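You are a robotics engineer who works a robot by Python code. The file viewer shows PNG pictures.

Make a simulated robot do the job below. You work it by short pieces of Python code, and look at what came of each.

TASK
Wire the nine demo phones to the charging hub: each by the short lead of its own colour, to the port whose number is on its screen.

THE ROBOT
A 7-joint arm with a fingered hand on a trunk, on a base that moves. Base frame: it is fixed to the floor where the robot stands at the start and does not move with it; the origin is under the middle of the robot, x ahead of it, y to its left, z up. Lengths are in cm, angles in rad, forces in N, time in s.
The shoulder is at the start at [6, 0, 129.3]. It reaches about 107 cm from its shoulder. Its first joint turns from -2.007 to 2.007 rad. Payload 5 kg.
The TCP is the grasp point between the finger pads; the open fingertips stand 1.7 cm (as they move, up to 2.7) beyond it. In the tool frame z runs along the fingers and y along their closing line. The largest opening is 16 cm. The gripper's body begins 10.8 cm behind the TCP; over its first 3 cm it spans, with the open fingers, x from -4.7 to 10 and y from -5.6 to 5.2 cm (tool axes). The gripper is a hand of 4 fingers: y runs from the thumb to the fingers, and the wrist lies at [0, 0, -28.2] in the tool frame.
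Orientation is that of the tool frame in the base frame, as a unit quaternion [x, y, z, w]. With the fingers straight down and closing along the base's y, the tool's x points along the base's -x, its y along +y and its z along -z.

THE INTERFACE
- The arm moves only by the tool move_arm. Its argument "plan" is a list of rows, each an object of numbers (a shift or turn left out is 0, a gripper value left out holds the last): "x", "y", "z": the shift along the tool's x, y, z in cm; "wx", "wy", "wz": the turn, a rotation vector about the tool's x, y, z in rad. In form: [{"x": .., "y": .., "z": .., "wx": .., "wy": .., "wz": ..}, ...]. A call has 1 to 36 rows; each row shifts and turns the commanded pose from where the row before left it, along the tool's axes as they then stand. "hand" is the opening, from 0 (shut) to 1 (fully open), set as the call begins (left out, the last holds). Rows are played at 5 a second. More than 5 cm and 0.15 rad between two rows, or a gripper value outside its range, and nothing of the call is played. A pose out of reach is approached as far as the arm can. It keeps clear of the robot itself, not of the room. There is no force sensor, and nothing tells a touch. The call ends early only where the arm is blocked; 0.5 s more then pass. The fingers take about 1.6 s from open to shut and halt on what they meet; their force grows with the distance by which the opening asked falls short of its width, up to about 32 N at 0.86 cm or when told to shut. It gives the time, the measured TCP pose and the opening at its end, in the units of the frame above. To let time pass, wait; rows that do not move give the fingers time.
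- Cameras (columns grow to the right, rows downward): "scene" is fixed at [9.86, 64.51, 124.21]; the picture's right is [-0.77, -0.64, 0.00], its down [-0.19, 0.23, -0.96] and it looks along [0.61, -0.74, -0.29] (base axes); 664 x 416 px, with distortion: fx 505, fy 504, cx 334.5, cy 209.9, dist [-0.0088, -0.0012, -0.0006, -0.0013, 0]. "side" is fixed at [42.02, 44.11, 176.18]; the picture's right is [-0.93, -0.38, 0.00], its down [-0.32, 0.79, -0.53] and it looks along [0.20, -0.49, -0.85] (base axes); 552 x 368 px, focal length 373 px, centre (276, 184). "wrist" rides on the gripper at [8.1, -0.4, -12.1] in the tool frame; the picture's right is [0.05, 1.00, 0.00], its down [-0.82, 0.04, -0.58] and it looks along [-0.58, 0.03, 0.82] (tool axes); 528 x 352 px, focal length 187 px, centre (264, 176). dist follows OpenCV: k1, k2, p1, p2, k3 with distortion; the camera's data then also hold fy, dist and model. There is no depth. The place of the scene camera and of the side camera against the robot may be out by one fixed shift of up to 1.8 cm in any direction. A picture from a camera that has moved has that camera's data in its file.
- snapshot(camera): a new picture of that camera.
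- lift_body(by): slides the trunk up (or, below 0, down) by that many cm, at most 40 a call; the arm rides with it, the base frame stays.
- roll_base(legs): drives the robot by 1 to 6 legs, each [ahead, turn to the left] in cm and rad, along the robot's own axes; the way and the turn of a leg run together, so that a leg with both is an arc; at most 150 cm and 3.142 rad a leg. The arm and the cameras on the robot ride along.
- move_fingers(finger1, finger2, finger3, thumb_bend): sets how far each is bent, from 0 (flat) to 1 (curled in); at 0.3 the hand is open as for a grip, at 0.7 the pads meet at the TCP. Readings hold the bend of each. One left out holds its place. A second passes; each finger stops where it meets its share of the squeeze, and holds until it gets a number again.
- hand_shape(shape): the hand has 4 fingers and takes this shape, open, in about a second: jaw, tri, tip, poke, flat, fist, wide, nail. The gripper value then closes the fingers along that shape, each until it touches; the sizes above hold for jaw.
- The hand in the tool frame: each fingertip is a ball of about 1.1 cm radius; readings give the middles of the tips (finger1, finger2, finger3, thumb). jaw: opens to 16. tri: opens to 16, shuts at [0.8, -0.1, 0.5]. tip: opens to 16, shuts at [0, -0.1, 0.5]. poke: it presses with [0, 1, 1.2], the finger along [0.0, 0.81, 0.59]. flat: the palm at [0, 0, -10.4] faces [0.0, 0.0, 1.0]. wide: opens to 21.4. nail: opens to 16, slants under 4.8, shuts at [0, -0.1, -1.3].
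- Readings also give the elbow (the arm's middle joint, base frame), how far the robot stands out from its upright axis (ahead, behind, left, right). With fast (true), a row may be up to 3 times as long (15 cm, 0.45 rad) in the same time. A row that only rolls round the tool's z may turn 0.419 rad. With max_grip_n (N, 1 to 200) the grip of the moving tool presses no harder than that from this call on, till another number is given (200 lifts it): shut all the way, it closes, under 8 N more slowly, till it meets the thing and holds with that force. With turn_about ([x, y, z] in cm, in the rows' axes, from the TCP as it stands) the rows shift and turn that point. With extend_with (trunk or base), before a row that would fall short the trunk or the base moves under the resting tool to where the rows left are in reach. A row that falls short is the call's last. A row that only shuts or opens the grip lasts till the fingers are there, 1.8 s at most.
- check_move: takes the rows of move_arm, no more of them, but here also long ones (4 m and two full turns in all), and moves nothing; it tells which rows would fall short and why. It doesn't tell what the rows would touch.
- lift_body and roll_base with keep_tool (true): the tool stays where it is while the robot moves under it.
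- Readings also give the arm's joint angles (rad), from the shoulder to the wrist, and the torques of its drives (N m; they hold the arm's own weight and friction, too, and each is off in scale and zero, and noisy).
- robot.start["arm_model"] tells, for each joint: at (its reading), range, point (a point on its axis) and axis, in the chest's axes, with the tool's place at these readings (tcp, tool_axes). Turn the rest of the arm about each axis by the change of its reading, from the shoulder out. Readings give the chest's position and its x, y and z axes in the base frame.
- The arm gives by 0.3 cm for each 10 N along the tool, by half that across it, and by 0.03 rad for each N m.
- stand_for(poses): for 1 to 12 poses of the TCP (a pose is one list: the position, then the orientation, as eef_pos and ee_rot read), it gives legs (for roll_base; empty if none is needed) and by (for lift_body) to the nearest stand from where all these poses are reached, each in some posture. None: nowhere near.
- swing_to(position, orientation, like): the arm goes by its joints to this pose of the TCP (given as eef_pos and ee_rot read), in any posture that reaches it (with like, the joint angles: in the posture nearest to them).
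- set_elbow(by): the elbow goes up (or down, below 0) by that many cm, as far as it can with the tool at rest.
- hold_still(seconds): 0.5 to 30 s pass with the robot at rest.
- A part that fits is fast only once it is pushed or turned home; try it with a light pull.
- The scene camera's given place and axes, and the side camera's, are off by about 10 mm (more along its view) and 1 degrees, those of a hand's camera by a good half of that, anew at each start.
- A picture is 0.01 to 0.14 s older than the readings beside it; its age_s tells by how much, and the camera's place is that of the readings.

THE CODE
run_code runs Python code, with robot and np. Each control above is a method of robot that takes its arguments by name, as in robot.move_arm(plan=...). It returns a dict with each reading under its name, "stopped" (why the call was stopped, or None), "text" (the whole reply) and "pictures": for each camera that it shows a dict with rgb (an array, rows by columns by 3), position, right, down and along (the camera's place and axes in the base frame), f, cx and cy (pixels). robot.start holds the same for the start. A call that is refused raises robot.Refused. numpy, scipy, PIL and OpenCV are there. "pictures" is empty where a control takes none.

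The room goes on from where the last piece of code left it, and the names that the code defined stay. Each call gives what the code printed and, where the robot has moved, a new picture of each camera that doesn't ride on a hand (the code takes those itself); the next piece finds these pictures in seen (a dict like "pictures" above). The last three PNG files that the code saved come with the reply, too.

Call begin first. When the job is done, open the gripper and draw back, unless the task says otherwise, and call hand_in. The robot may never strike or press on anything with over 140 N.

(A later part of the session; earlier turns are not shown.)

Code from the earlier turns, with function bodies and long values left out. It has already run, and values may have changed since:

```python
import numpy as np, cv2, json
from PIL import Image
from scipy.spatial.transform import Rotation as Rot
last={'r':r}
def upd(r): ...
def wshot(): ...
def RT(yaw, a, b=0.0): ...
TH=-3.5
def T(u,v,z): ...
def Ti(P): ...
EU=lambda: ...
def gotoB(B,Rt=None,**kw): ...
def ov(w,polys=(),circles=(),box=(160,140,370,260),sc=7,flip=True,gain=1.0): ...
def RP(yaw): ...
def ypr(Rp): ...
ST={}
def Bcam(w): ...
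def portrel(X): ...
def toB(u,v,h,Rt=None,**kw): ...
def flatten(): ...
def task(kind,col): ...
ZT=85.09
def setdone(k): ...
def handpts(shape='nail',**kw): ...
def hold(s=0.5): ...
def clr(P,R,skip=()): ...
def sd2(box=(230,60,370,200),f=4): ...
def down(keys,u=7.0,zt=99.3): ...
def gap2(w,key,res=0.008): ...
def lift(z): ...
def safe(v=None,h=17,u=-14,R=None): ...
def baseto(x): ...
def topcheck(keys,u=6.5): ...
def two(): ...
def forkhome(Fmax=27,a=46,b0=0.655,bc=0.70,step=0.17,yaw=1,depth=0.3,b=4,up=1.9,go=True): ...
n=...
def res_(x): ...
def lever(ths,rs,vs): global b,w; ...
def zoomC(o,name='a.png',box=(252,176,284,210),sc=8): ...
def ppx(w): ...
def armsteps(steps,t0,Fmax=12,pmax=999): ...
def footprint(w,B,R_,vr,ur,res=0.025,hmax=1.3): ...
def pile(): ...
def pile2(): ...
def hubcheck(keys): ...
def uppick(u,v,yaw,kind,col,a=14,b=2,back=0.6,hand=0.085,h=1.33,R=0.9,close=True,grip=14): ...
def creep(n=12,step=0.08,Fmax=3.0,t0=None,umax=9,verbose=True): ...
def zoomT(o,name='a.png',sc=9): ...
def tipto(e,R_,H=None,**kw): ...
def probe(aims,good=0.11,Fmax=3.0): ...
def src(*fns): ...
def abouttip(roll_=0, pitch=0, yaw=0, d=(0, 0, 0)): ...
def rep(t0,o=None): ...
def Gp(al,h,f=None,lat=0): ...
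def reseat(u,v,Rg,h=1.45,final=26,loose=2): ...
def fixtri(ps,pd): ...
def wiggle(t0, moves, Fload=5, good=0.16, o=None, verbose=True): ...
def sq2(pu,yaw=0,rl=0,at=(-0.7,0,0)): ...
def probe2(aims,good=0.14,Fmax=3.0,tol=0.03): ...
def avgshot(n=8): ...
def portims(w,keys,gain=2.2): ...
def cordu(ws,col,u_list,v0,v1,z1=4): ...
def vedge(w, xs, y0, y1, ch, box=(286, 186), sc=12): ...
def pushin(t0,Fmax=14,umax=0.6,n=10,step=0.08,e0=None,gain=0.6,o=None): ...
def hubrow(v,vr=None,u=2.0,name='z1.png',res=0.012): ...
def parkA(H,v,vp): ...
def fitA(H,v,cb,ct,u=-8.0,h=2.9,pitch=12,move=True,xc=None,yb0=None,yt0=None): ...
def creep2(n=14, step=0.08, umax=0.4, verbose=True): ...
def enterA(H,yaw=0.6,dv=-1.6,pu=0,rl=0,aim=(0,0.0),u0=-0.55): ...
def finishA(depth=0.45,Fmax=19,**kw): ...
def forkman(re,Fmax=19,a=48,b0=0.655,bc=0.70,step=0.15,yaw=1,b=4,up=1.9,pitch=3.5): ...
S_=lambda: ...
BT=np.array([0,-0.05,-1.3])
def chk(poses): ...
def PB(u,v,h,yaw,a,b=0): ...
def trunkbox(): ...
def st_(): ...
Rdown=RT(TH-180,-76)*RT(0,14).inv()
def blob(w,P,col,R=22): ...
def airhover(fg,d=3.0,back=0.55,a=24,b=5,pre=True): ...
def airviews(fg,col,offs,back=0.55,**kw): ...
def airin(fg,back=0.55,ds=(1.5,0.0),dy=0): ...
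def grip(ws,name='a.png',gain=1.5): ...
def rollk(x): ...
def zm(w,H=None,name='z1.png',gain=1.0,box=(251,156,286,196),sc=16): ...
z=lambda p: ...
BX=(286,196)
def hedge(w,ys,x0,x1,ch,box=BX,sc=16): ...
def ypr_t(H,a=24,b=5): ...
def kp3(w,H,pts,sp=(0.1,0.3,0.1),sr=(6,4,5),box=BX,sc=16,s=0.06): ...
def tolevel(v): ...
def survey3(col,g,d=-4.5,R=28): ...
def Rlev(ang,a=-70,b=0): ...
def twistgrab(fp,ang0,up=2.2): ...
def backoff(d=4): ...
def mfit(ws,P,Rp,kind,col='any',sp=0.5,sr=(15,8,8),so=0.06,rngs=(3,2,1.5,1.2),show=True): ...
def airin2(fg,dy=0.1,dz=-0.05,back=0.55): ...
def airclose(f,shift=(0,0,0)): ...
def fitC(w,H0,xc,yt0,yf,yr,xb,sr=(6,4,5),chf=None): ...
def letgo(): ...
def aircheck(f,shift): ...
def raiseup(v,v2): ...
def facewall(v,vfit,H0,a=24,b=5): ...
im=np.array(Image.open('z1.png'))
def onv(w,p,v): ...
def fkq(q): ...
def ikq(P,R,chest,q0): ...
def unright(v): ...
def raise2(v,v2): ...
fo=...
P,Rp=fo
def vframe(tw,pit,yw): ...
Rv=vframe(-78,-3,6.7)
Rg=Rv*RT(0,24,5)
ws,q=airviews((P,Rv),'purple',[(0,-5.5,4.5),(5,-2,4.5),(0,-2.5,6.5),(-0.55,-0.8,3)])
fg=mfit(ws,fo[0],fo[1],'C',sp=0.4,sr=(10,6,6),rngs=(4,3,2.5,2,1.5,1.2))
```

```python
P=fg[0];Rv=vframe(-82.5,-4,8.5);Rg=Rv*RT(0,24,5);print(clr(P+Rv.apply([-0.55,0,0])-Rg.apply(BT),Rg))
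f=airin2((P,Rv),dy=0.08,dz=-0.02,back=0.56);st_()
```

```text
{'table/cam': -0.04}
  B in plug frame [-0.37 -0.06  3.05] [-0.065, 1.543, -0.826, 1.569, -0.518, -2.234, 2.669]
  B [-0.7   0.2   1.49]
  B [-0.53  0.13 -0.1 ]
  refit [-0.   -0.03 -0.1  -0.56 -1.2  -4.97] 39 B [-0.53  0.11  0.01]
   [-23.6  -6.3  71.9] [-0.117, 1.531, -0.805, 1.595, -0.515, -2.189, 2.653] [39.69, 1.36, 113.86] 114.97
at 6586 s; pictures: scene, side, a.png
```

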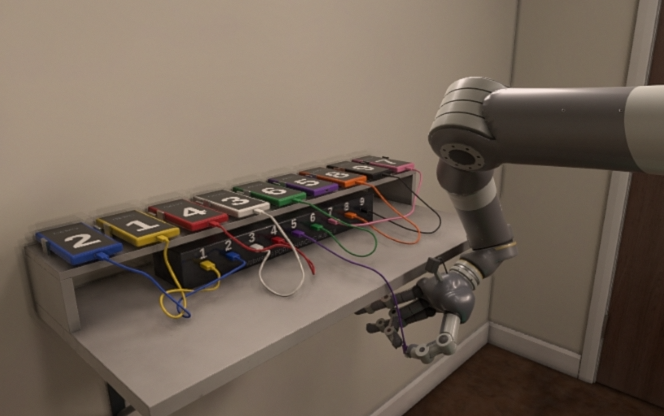

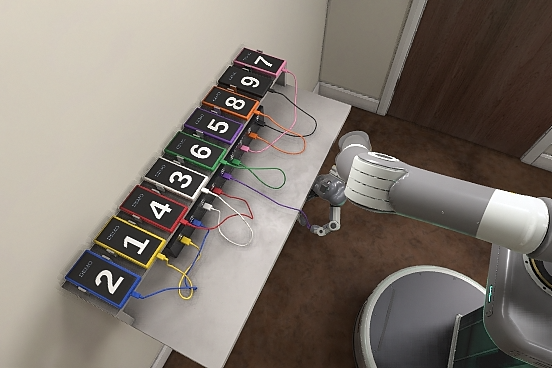

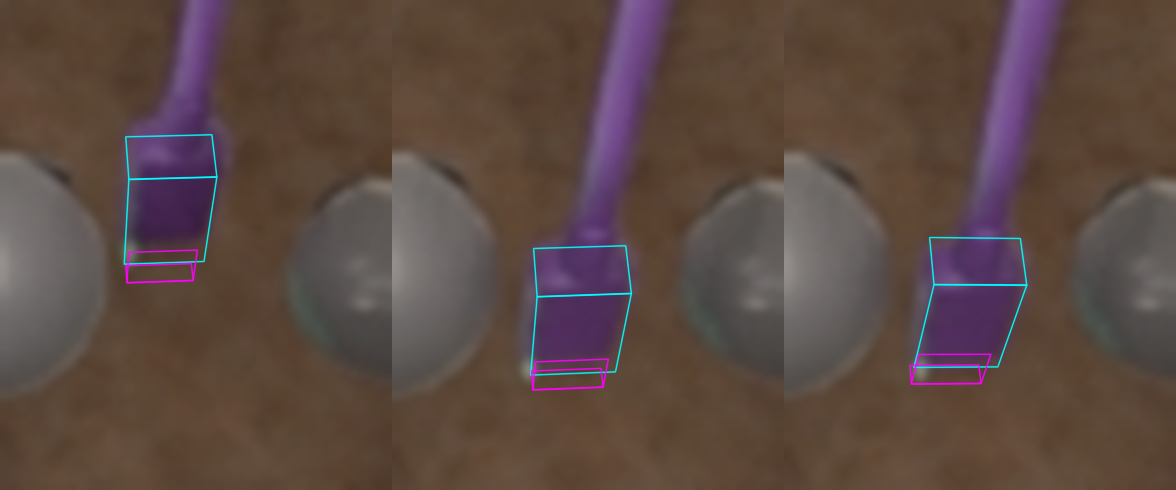

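```python
f=aircheck(f,(0,-0.1,-0.1))
```

```text
refit [-0.   -0.03 -0.03 -3.17 -0.58 -0.13] 37 B [-0.79  0.08 -0.03]
at 6587 s; pictures: scene, side, a.png
```

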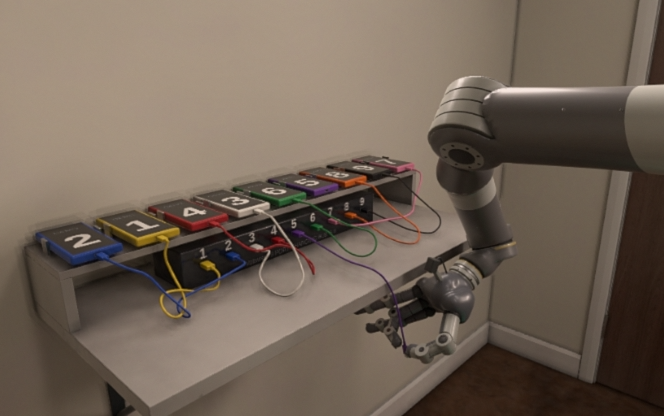

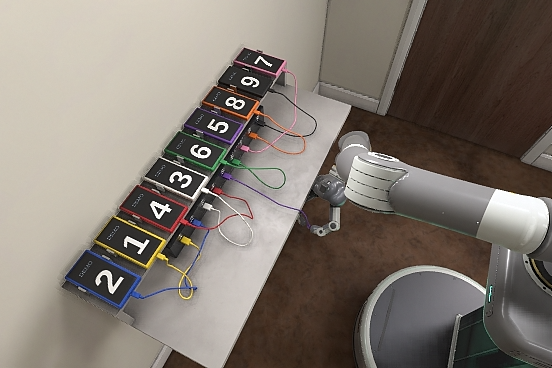

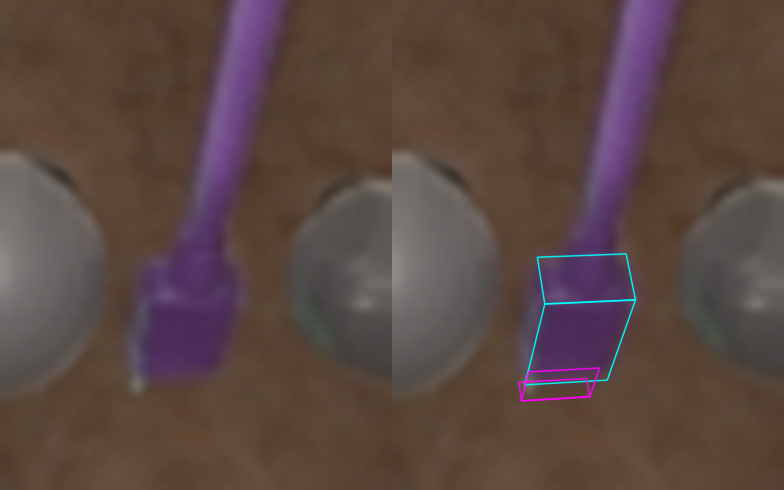

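```python
lift(-0.2);f=aircheck(f,(0,0,0));b_=f[1].inv().apply(Bcam(wshot())-f[0]);print(b_)
if -0.68<b_[0]<-0.4 and -0.15<b_[2]<0.1: Hv0,W0=airclose(f)
```

```text
refit [-0.    0.14  0.01 -1.19 -0.99  0.5 ] 39 B [-0.56  0.11 -0.05]
[-0.56  0.11 -0.05]
  B [-0.56  0.1  -0.05]
[[3.0, 11.11, -0.45], [0.0, 1.32, -1.1], [-3.0, 11.05, -0.55], [0.03, -1.82, -1.46]]
  idle [2.98, 12.43, -1.48] [-3.01, 12.45, -1.58]
[[2.98, 12.43, -1.48], [-0.02, 1.21, -1.17], [-3.01, 12.45, -1.58], [-0.01, -1.58, -1.52]]
[-0.54 -0.09 -1.05] [-5.1 -2.9 -4.5]
at 6598 s; pictures: scene, side, a.png
```

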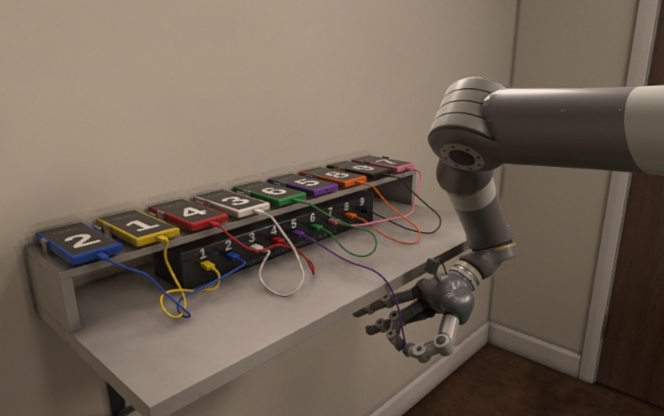

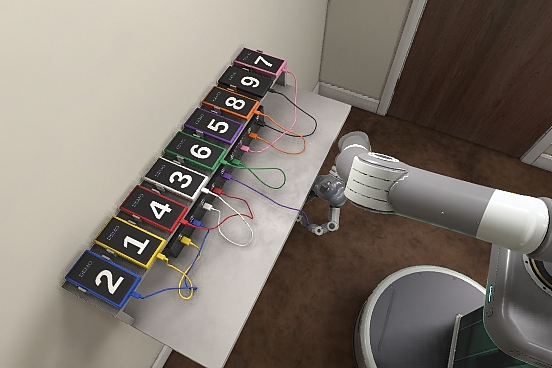

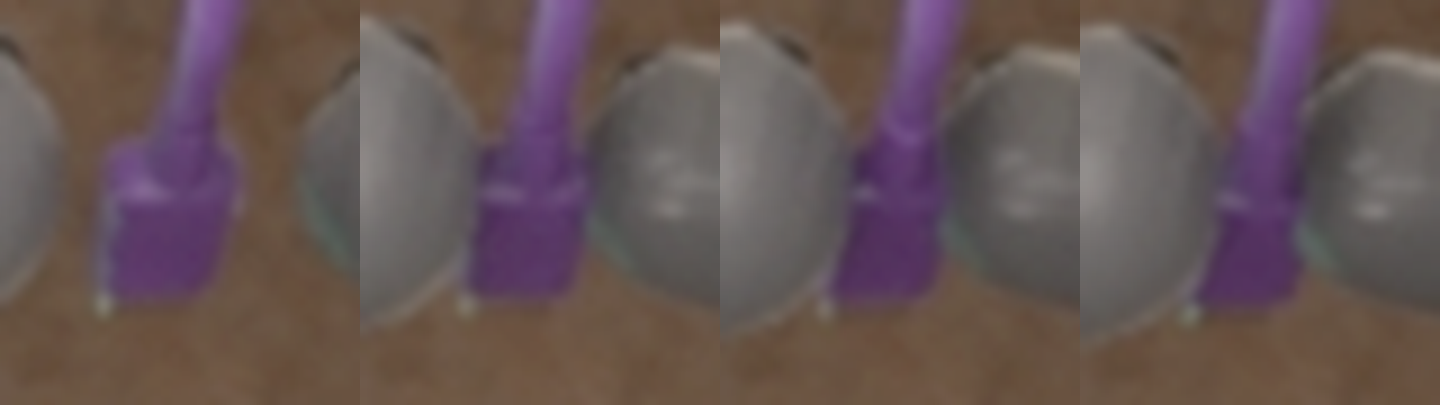

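```python
ST['H']=Hv0;unright(-6.5);raise2(-6.5,-7)
```

```text
[-28.6  -6.4  74.7] [-0.003, 1.368, -0.421, 2.213, 0.072, -2.131, 2.391] [39.28, -2.01, 120.13] 115.89
  rollk None -18.29
   [-29.   -6.5  74.5] [-0.133, 1.363, -0.501, 1.939, -0.009, -1.822, 2.506] [26.2, 3.0, 120.59] 115.97
   [-29.1  -6.6  80.3] [-0.38, 0.946, -0.478, 2.166, -0.044, -0.841, 2.354] [19.38, 10.07, 135.24] 115.56
   [-29.1  -6.6  86.2] [0.253, 0.668, 0.246, 1.951, -0.894, 0.3, 2.217] [14.04, -6.09, 143.2] 114.93
   [-27.1  -6.5  93.2] [0.279, 0.911, 0.424, 1.262, -0.873, 1.538, 1.203] [19.46, -7.69, 136.0] 114.92
   [-24.   -7.1  97.3] [0.176, 0.929, 0.41, 1.126, -1.117, 1.712, 0.532] [20.43, -4.45, 135.0] 114.7
at 6614 s; pictures: scene, side, a.png
```

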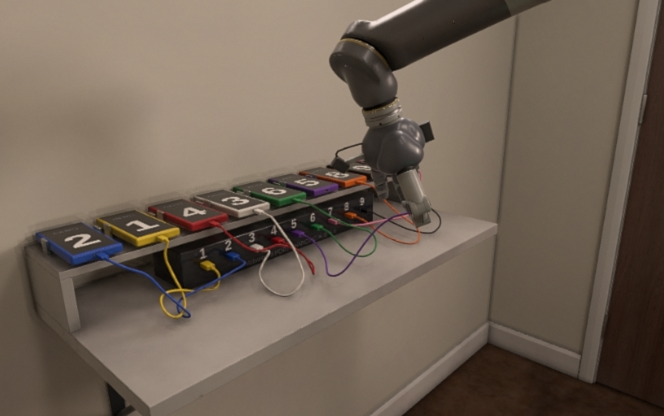

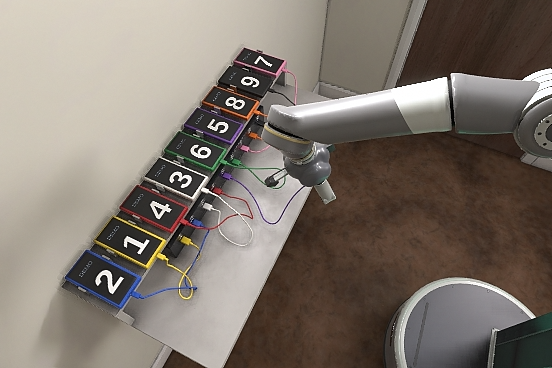

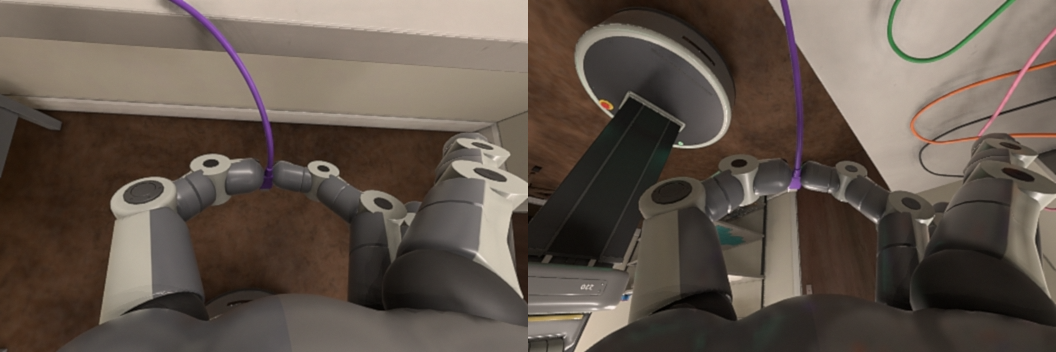

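```python
flatten();w,wl=facewall(-8.5,-10.5,Hv0,a=22)
```

```text
idle [2.95, 12.65, -1.64] [-2.97, 12.61, -1.69]
   [-19.   -8.6  98.2] [0.616, 0.913, 0.972, 1.515, -1.557, 1.23, -0.358] [15.5, -15.97, 136.94] 114.85
  rollk None 0.11
   [-19.   -8.8  98.7] [1.293, 1.353, 1.698, 2.244, -2.178, 1.595, -0.707] [19.19, -35.44, 123.64] 114.81
[-0.16 -0.01  0.14] ['H3', 'Ppurple']
at 6633 s; pictures: scene, side, z1.png, a.png
```

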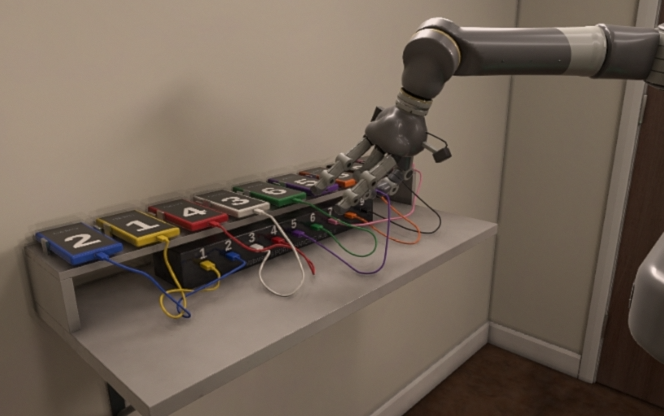

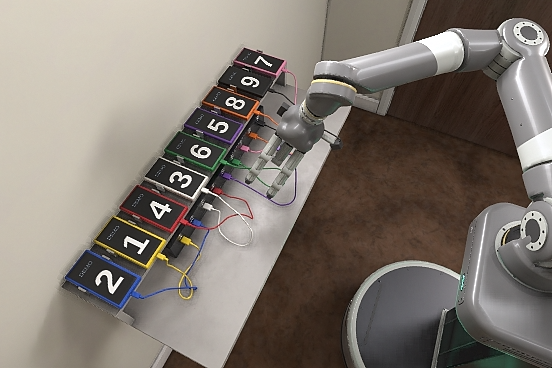

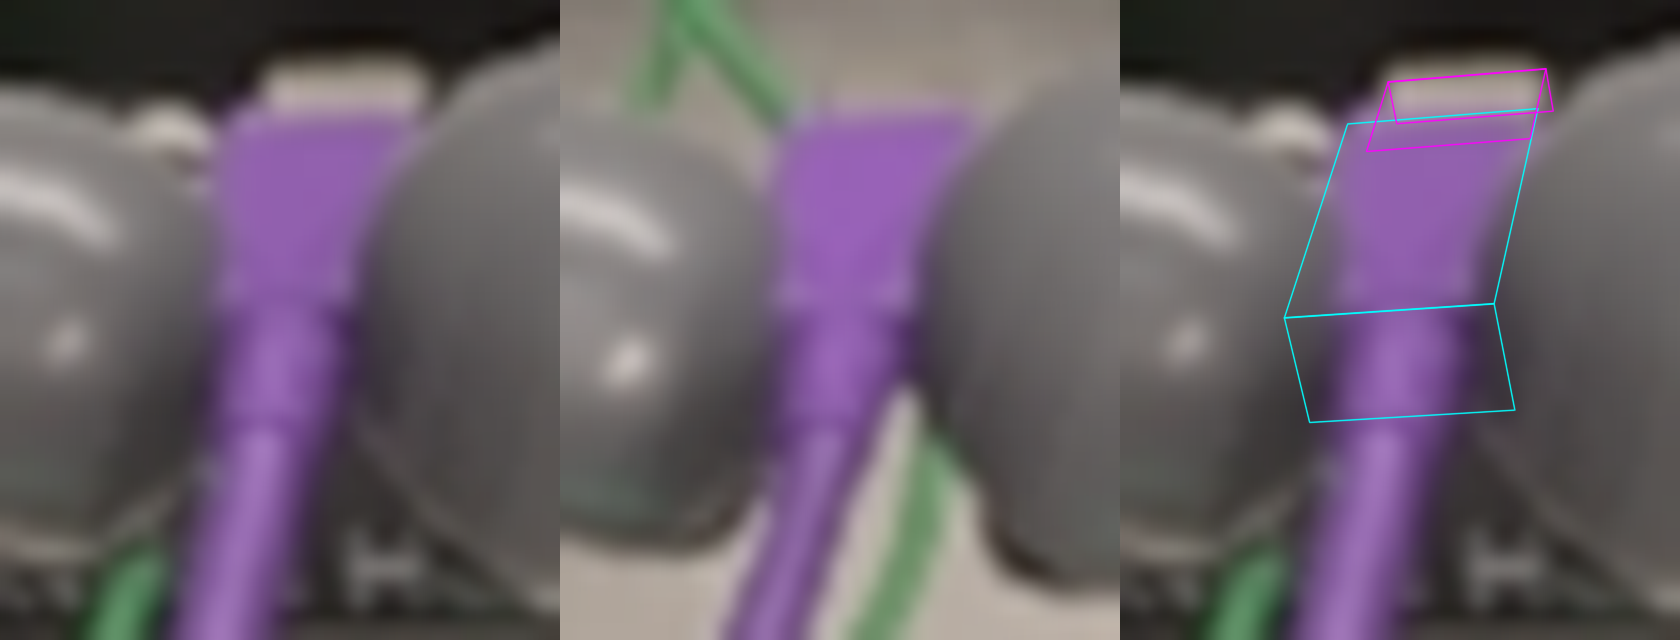

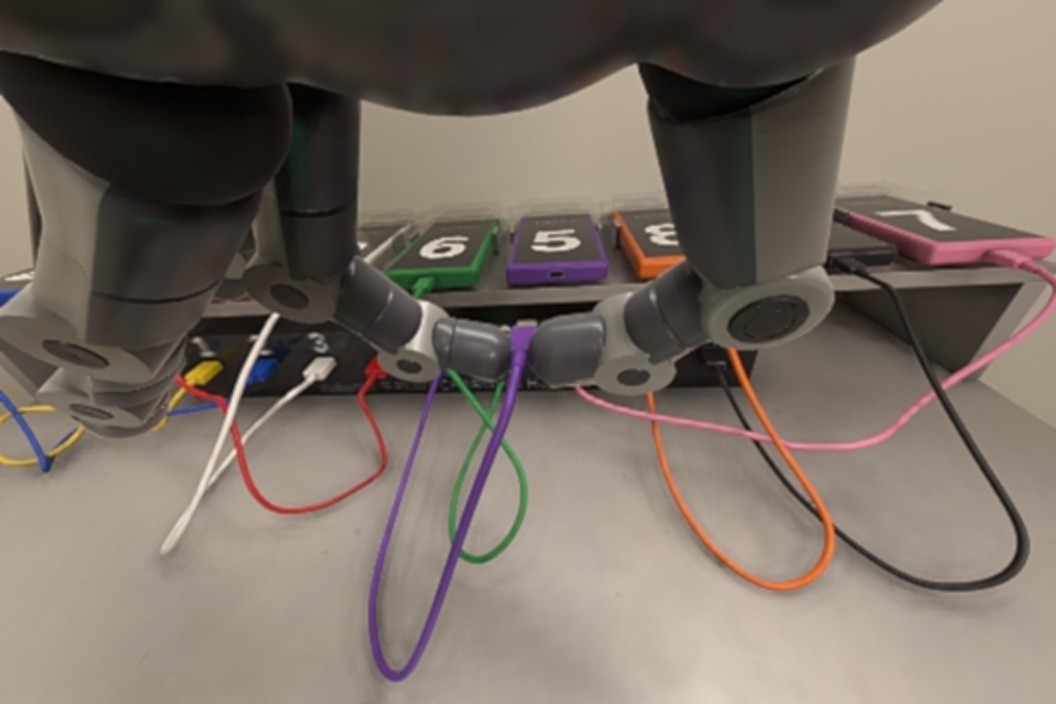

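```python
H0=(Hv0[0]+np.array([0,0,-0.05]),RT(0,24,5).inv()*Rot.from_euler('xyz',[0,-3,-3.5],degrees=True))
Hv=fitC(w,H0,345,62,114,303,284,chf=(0,1,0),sr=(6,6,5))
Rt=RP(0)*Hv[1].inv();print(np.round(ypr(Rt*RT(0,0).inv()),1));task('C','purple')
print(clr(ST['port']+0.72*EU()-Rt.apply(Hv[0]+Hv[1].apply([1.56,0,0])),Rt))
```

```text
tip [70.6 68.7 67.6 67.6 66.6 64.  63.  63.5 64.5] slope -4.19
  sides 264.6 423.6
  front 114.1
  kp dx [ 0.01 -0.02  0.01] rpy [-4.1 -2.9 -3.9] res [ 0.   -0.    0.    0.03 -0.01 -0.01]
   [-0.55 -0.11 -1.11]
[ 0.1 21.   9.9]
{'shelf/thumb': 0.52, 'phones/thumb': 0.07, 'plug Porange/thumb': 1.28}
at 6633 s; pictures: z1.png
```

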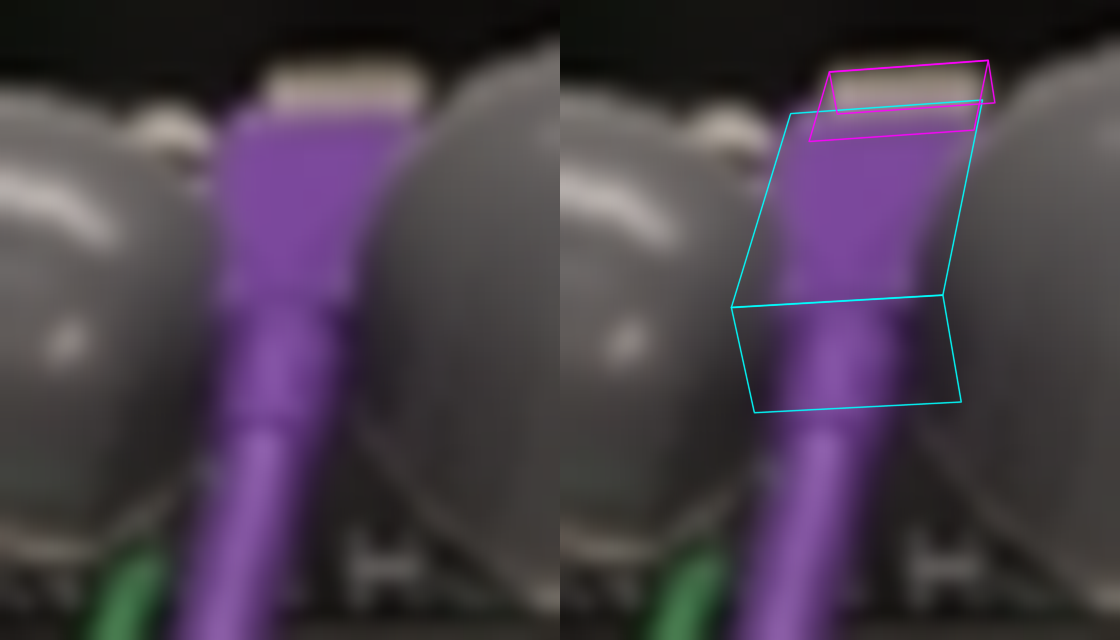

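```python
o=[]
for a_,b_,h_,v_ in[(20,8,13.3,-10.5),(24,8,12.2,-11),(18,3,13.8,-10),(21,10,13,-11.5),(26,6,11.8,-10.5)]:
    toB(-12.5,v_,h_,RT(TH,a_,b_),step=1,rstep=0.08,pad=1);hold();x=avgshot(6);o.append(x);Y=x['rgb'].astype(float).mean(2);G=x['rgb'][...,1].astype(float)
    xs=345+np.arange(-54,55,9.);yt=vedge(x,xs,40,90,Y,box=BX,sc=16);xs2=np.arange(280,400,10.);yf=vedge(x,xs2,95,140,G,box=BX,sc=16)
    print('tip %.1f %.1f front %.1f %.1f'%(yt.mean(),np.degrees(np.polyfit(xs,yt,1)[0]),yf.mean(),np.degrees(np.polyfit(xs2,yf,1)[0])),x['tips'][[1,3]].tolist())
Image.fromarray(np.hstack([ov(x,box=(254,168,278,196),sc=13,gain=1.2) for x in o])).save('z1.png')
```

```text
tip 66.6 -4.2 front 114.3 -1.4 [[-0.02, 1.21, -1.17], [-0.01, -1.58, -1.52]]
tip 67.9 -3.6 front 114.5 -1.7 [[-0.02, 1.21, -1.17], [-0.01, -1.58, -1.52]]
tip 68.9 -3.1 front 115.4 -2.8 [[-0.02, 1.21, -1.17], [-0.01, -1.58, -1.52]]
tip 67.8 -3.7 front 114.8 -1.6 [[-0.02, 1.21, -1.17], [-0.01, -1.58, -1.52]]
tip 70.0 -1.9 front 115.3 -2.6 [[-0.02, 1.21, -1.17], [-0.01, -1.58, -1.52]]
at 6640 s; pictures: scene, side, z1.png
```

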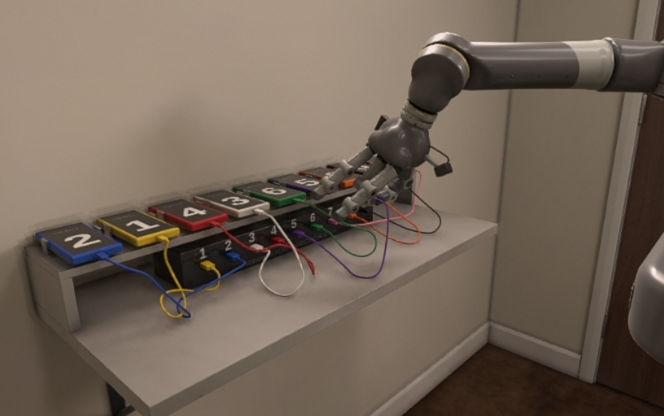

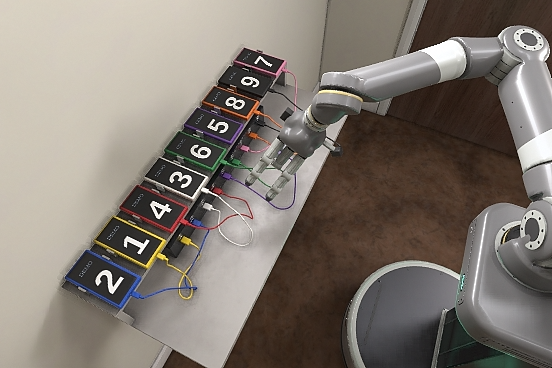

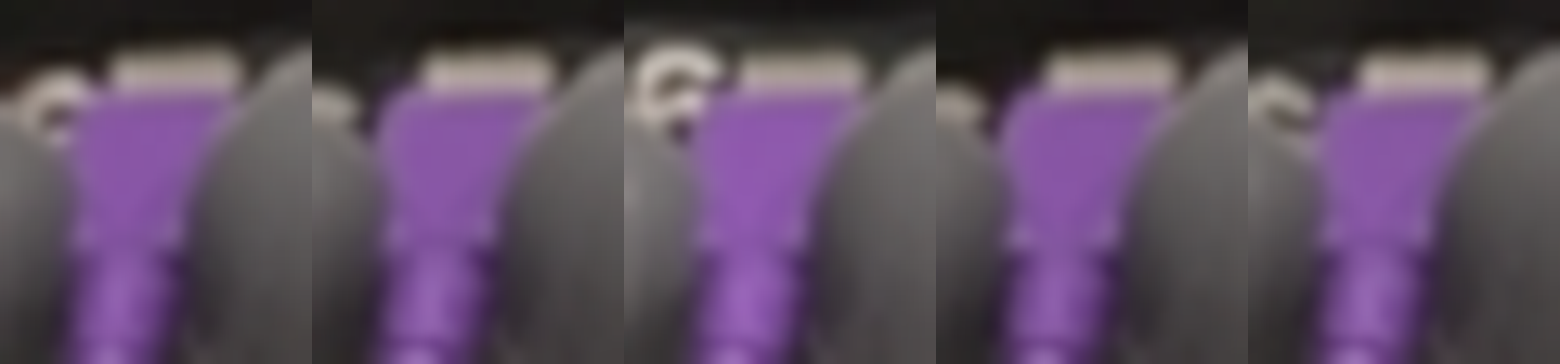

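```python
w=o[1];ST['wb']=w;Hv=(Hv[0],Hv[1]*Rot.from_euler('x',1.9,degrees=True));ST['H']=Hv;Rt=RP(0)*Hv[1].inv();print(np.round(ypr(Rt*RT(0,0).inv()),1))
flatten();tipto((-6,1.3,1.8),Rt,step=1.0)
o,t0,L=enterA(Hv,yaw=0,dv=1.3);print(portrel(Bcam(o[-1])).round(2),o[-1].get('ob'))
```

```text
[ 0.8 21.   7.9]
  idle [2.95, 12.65, -1.64] [-2.97, 12.61, -1.69]
  sq [-1.95  1.29  0.17] [-0.3  0.  -0.1] tool [ 0.6 21.1  7.8] {'phones/thumb': 0.46}
  sq [-0.91  1.32  0.05] [-0.3 -0.1 -0.1] tool [ 0.6 20.9  7.8] {'phones/thumb': 0.46}
  fine M [-0.61  1.29  0.06]
   [-0.52 1.29 0.09|2] [-0.42 1.29 0.09|1] [-0.32 1.29 0.09|3] [-0.22 1.29 0.09|3] [-0.12 1.29 0.09|1] [-0.09 1.31 0.08|4] [-0.08 1.32 0.07|4] [-0.08 1.32 0.06|5]
  fine rmmmll [-0.3  -0.   -0.02]
   [-0.22 -0.00 -0.01|-0] [-0.13 0.00 -0.01|-2] [-0.05 0.01 0.00|-1] [0.02 0.00 -0.02|-1] [0.05 0.02 -0.02|1] [0.07 0.01 -0.03|2] [0.07 0.01 -0.01|3]
  slip [-0.3 -0.3 -0.2] [-0.2  0.  -0.1] {'shelf/thumb': 1.24, 'phones/thumb': 0.81}
[-2.16 -0.02  0.06] ['H3', 'H4', 'H5', 'H6', 'Dpurple', 'H7', 'H8', 'H9']
at 6666 s; pictures: scene, side, a.png
```

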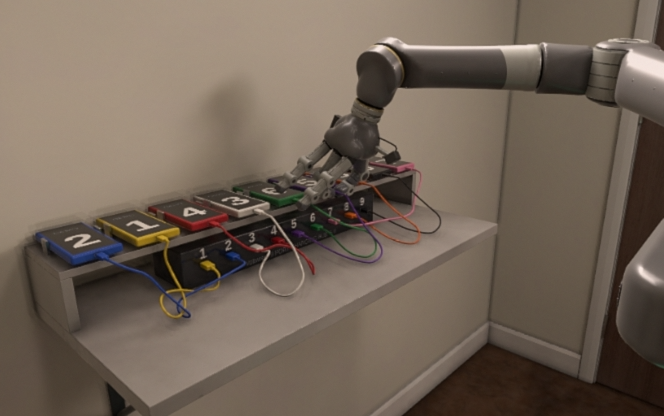

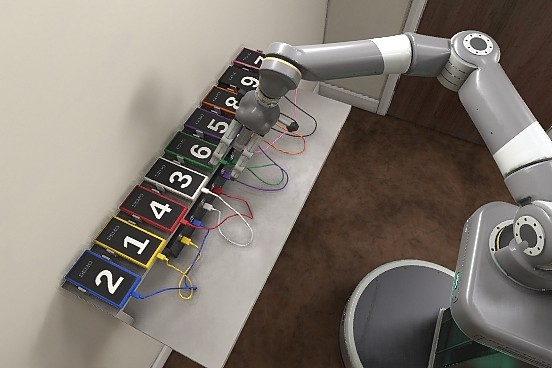

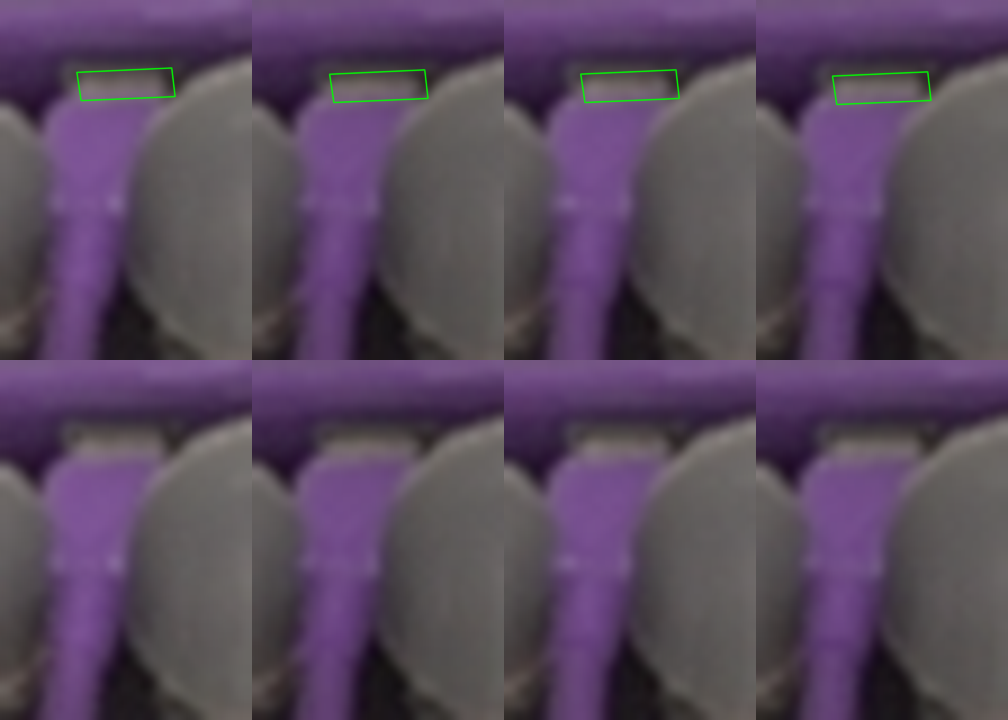

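```python
o,e,F=pushin(t0,Fmax=12,umax=0.82,n=14,e0=np.array([0,-0.03,-0.03]));zoomT(o[-4:]);print(portrel(Bcam(o[-1])).round(2))
```

```text
0.08 -0.01 -0.05 | F 3.8 -0.3 -1.7 | slip -0.3 -0.3 -0.2
  0.09 -0.01 -0.07 | F 5.9 0.6 -0.3 | slip -0.1 -0.5 -0.1
  0.11 0.00 -0.05 | F 5.6 0.2 -0.8 | slip -0.4 -0.4 -0.1
  0.14 -0.03 -0.03 | F 5.6 -0.8 -0.2 | slip -0.4 -0.3 -0.1
  0.16 -0.04 -0.03 | F 6.2 -0.9 0.4 | slip -0.5 -0.5 -0.1
  0.19 -0.03 -0.03 | F 7.8 0.1 -0.3 | slip -1.0 -0.4 -0.1
  0.21 -0.03 -0.02 | F 8.7 0.5 -0.4 | slip -1.2 -0.4 -0.3
  0.28 -0.02 -0.03 | F 8.8 0.2 0.3 | slip -1.2 -0.3 -0.2
  0.39 -0.01 -0.08 | F 11.2 0.2 0.1 | slip -1.3 -0.4 -0.2
  0.41 -0.01 -0.07 | F 12.0 0.4 0.4 | slip -1.5 -0.3 -0.2
  0.43 -0.01 -0.05 | F 13.3 0.7 0.2 | slip -1.8 -0.3 -0.2
[-1.8  0.   0. ]
at 6671 s; pictures: scene, side, a.png
```

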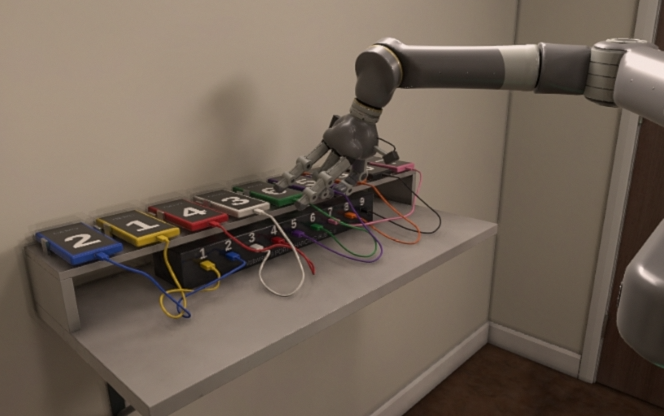

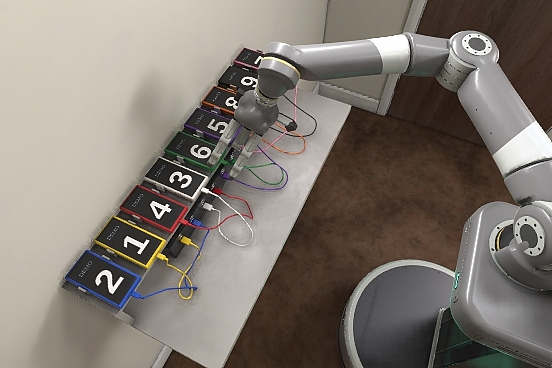

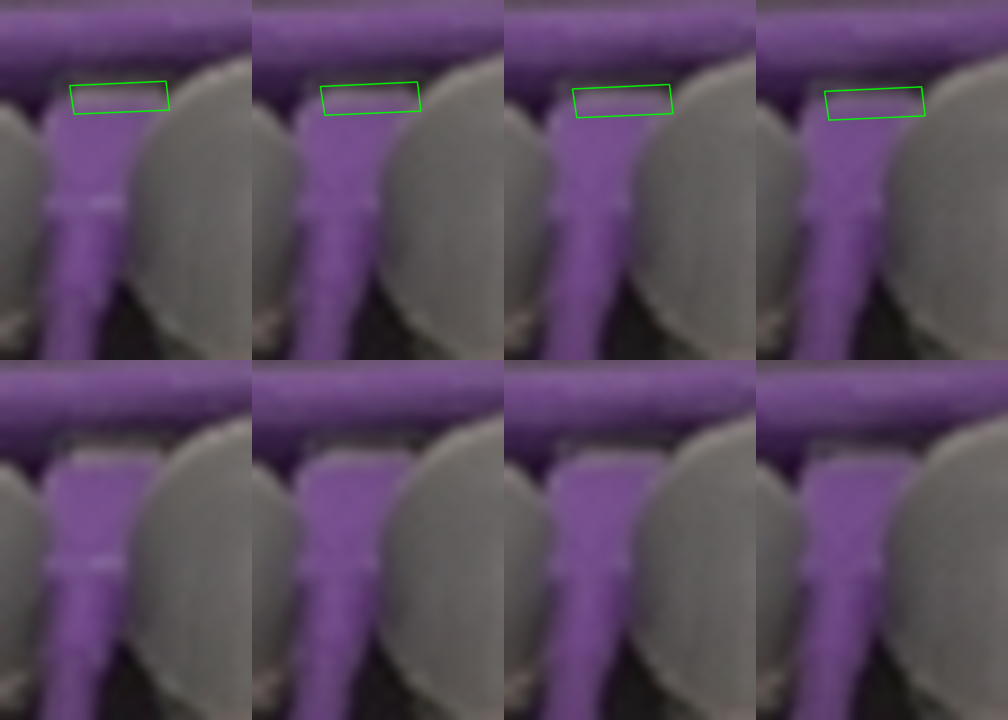

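```python
o,e,F=pushin(t0,Fmax=16,umax=0.84,n=9,e0=np.array([0,-0.02,-0.04]));zoomT(o[-4:]);print(portrel(Bcam(o[-1])).round(2));print(last['r']['fingertips'])
```

```text
0.70 -0.00 0.02 | F 9.3 -0.6 0.1 | slip 3.0 -0.2 -0.1
  0.73 -0.01 0.02 | F 8.9 -0.0 0.7 | slip 3.0 -0.1 -0.0
  0.79 -0.01 -0.03 | F 9.9 0.1 1.0 | slip 3.0 -0.2 -0.1
  0.80 -0.00 -0.08 | F 12.7 0.9 -0.1 | slip 3.0 -0.1 -0.3
  0.81 -0.00 -0.04 | F 14.0 -0.5 0.6 | slip 3.0 -0.5 -0.1
  0.92 0.01 -0.01 | F 12.7 -0.9 0.6 | slip 3.0 -1.6 -0.5
[-1.31  0.02  0.05]
[[2.95, 12.65, -1.64], [-0.02, 1.21, -1.17], [-2.97, 12.61, -1.69], [-0.05, -1.52, -1.5]]
at 6674 s; pictures: scene, side, a.png
```

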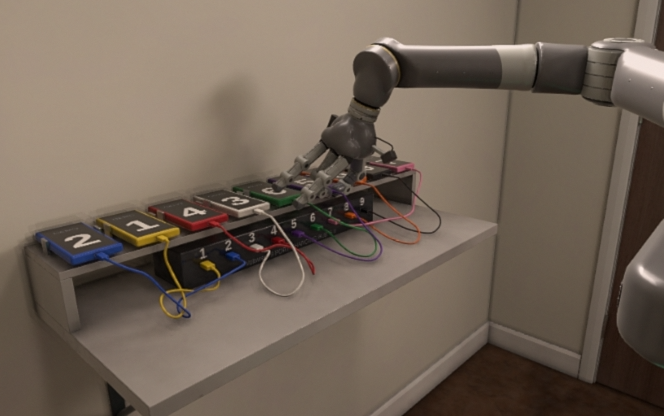

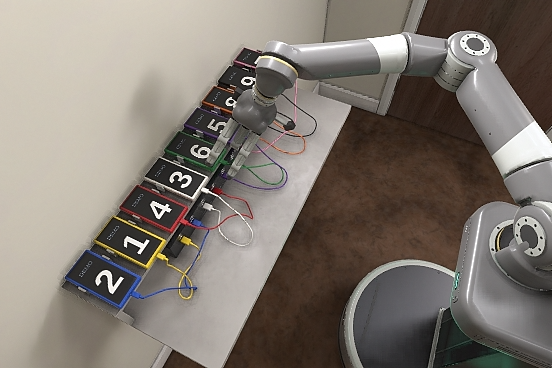

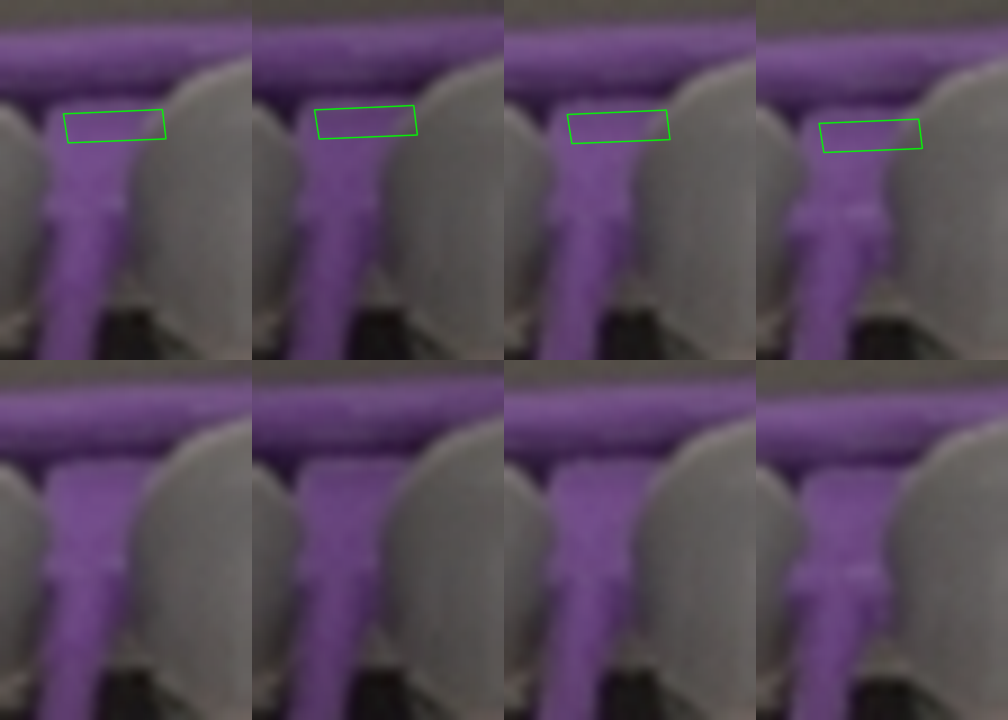

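```python
letgo();setdone('Ppurple');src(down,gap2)
keys=['Pblue','Pyellow','Pred','Pwhite','Pgreen','Ppurple','Porange','Pblack','Ppink']
topcheck(keys);im=np.array(Image.open('z1.png'));im=np.uint8(255*(im/255.)**0.8);n=im.shape[1]//9
Image.fromarray(im[:,:5*n]).save('z1.png');Image.fromarray(im[:,5*n:]).save('z2.png')
```

```text
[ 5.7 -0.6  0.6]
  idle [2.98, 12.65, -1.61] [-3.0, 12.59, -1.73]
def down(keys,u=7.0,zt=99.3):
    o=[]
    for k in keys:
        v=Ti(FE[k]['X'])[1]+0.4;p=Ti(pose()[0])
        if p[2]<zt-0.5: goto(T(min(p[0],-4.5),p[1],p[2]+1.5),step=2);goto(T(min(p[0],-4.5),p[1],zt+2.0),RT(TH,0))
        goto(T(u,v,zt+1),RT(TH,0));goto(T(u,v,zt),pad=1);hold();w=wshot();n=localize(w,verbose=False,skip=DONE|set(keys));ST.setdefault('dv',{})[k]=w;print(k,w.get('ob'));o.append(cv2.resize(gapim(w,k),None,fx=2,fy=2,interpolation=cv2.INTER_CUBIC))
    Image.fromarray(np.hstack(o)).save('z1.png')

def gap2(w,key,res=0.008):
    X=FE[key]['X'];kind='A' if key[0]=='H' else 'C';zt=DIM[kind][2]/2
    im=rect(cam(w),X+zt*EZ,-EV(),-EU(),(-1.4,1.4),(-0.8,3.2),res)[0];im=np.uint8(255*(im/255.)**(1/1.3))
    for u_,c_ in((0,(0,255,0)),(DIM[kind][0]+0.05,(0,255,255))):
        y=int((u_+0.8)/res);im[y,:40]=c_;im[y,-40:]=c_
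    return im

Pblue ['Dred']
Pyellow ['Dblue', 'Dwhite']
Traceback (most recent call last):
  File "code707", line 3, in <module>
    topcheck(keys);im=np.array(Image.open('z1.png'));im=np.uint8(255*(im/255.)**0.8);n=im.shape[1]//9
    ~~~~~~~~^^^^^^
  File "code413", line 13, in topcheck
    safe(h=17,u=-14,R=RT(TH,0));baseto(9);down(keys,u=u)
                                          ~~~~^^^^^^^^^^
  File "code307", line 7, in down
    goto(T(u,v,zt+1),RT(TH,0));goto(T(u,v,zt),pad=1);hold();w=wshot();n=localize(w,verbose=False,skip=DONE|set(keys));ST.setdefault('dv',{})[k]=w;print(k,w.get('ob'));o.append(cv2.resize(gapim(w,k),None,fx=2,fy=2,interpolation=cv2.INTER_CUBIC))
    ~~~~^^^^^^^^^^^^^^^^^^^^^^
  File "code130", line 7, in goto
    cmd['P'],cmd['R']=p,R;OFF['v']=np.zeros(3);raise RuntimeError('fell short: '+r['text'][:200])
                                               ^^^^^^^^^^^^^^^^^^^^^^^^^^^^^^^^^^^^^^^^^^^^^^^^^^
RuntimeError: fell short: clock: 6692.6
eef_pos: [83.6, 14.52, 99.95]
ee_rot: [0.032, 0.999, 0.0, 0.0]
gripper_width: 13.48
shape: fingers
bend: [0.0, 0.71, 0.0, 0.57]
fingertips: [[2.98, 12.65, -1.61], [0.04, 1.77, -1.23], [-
at 6693 s; pictures: scene, side, a.png
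```

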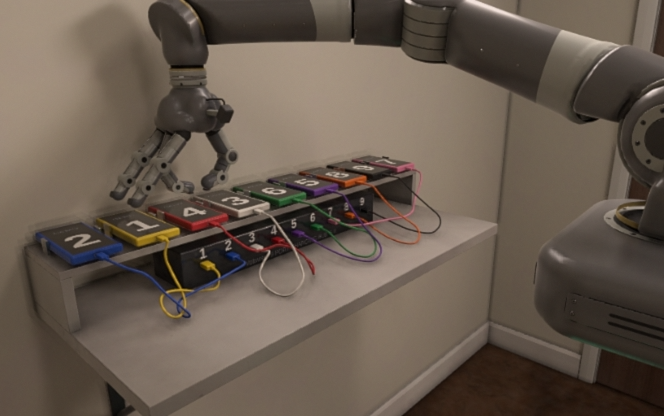

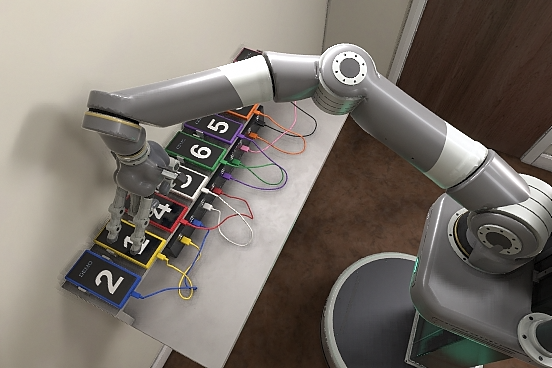

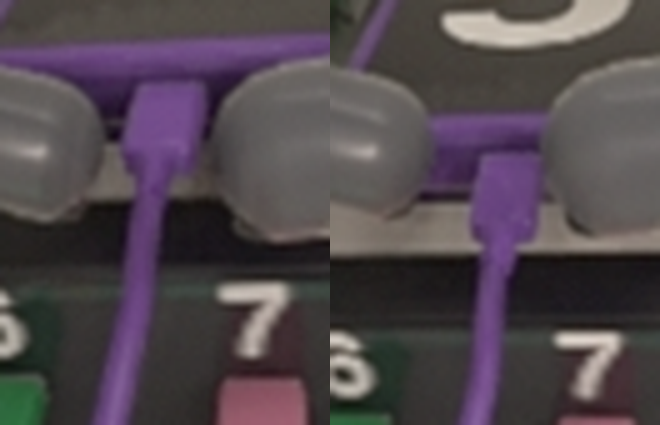

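```python
print(last['r'].get('stopped'));print(last['r']['text']);r=hold(1);print(r['eef_pos'],r['joint angles'],r['joint torques'],T(6.5,16.7,100.3))
```

```text
None
clock: 6692.6
eef_pos: [83.6, 14.52, 99.95]
ee_rot: [0.032, 0.999, 0.0, 0.0]
gripper_width: 13.48
shape: fingers
bend: [0.0, 0.71, 0.0, 0.57]
fingertips: [[2.98, 12.65, -1.61], [0.04, 1.77, -1.23], [-3.0, 12.59, -1.73], [-0.01, -2.05, -1.41]]
joint angles: [0.297, 1.222, 1.344, 1.066, -1.758, 1.883, -1.407]
joint torques: [1.85, -33.78, 10.46, -4.55, 0.03, 0.07, -0.09]
elbow: [51.19, -8.34, 127.29]
joints allow a turn about the tool's z of: [4.538, -1.571]
trunk travel left (down, up): [-76.0, 23.0]
robot x, y, heading: [9.2, -0.27, -0.023]
stands out: [79.9, 30.2, 34.5, 34.5]
chest position: [9.24, -0.26, 114.93]
chest axes: [[0.9998, -0.0202, -0.0001], [0.0202, 0.9998, -0.0001], [0.0001, 0.0001, 1.0]]
[83.6, 14.49, 99.94] [0.297, 1.22, 1.344, 1.066, -1.758, 1.885, -1.407] [1.11, -33.14, 10.26, -4.63, 0.11, -0.01, -0.11] [ 83.81  16.27 100.3 ]
at 6694 s; pictures: scene, side
```

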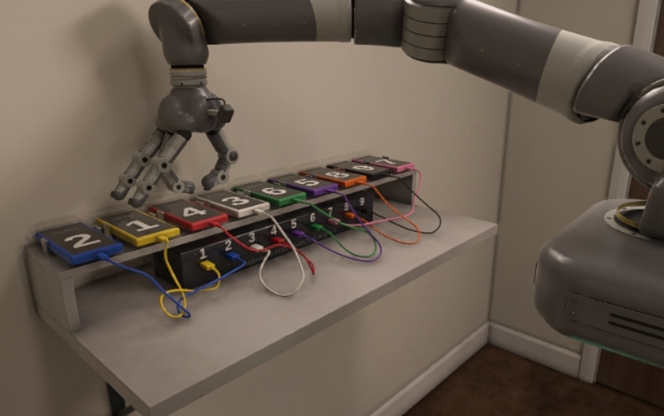

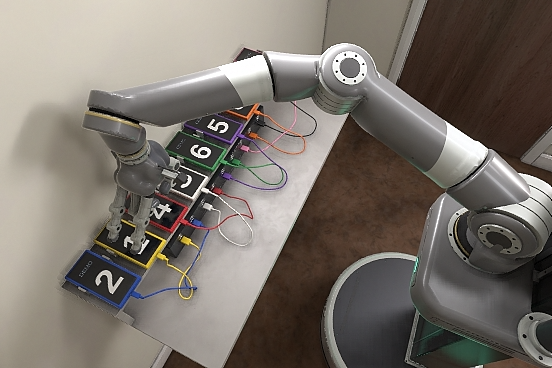

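```python
down(keys[2:],u=6.5);safe();baseto(0)
im=np.hstack([gap2(ST['dv'][k],k) for k in keys]);im=np.uint8(255*(im/255.)**0.8);n=im.shape[1]//9
Image.fromarray(im[:,:5*n]).save('a.png');Image.fromarray(im[:,5*n:]).save('z2.png')
import os;os.remove('z1.png')
```

```text
Pred None
Pwhite ['Dgreen']
Pgreen None
Ppurple ['Dorange']
Porange ['Dblack']
Pblack None
Ppink None
at 6713 s; pictures: scene, side, a.png, z2.png
```

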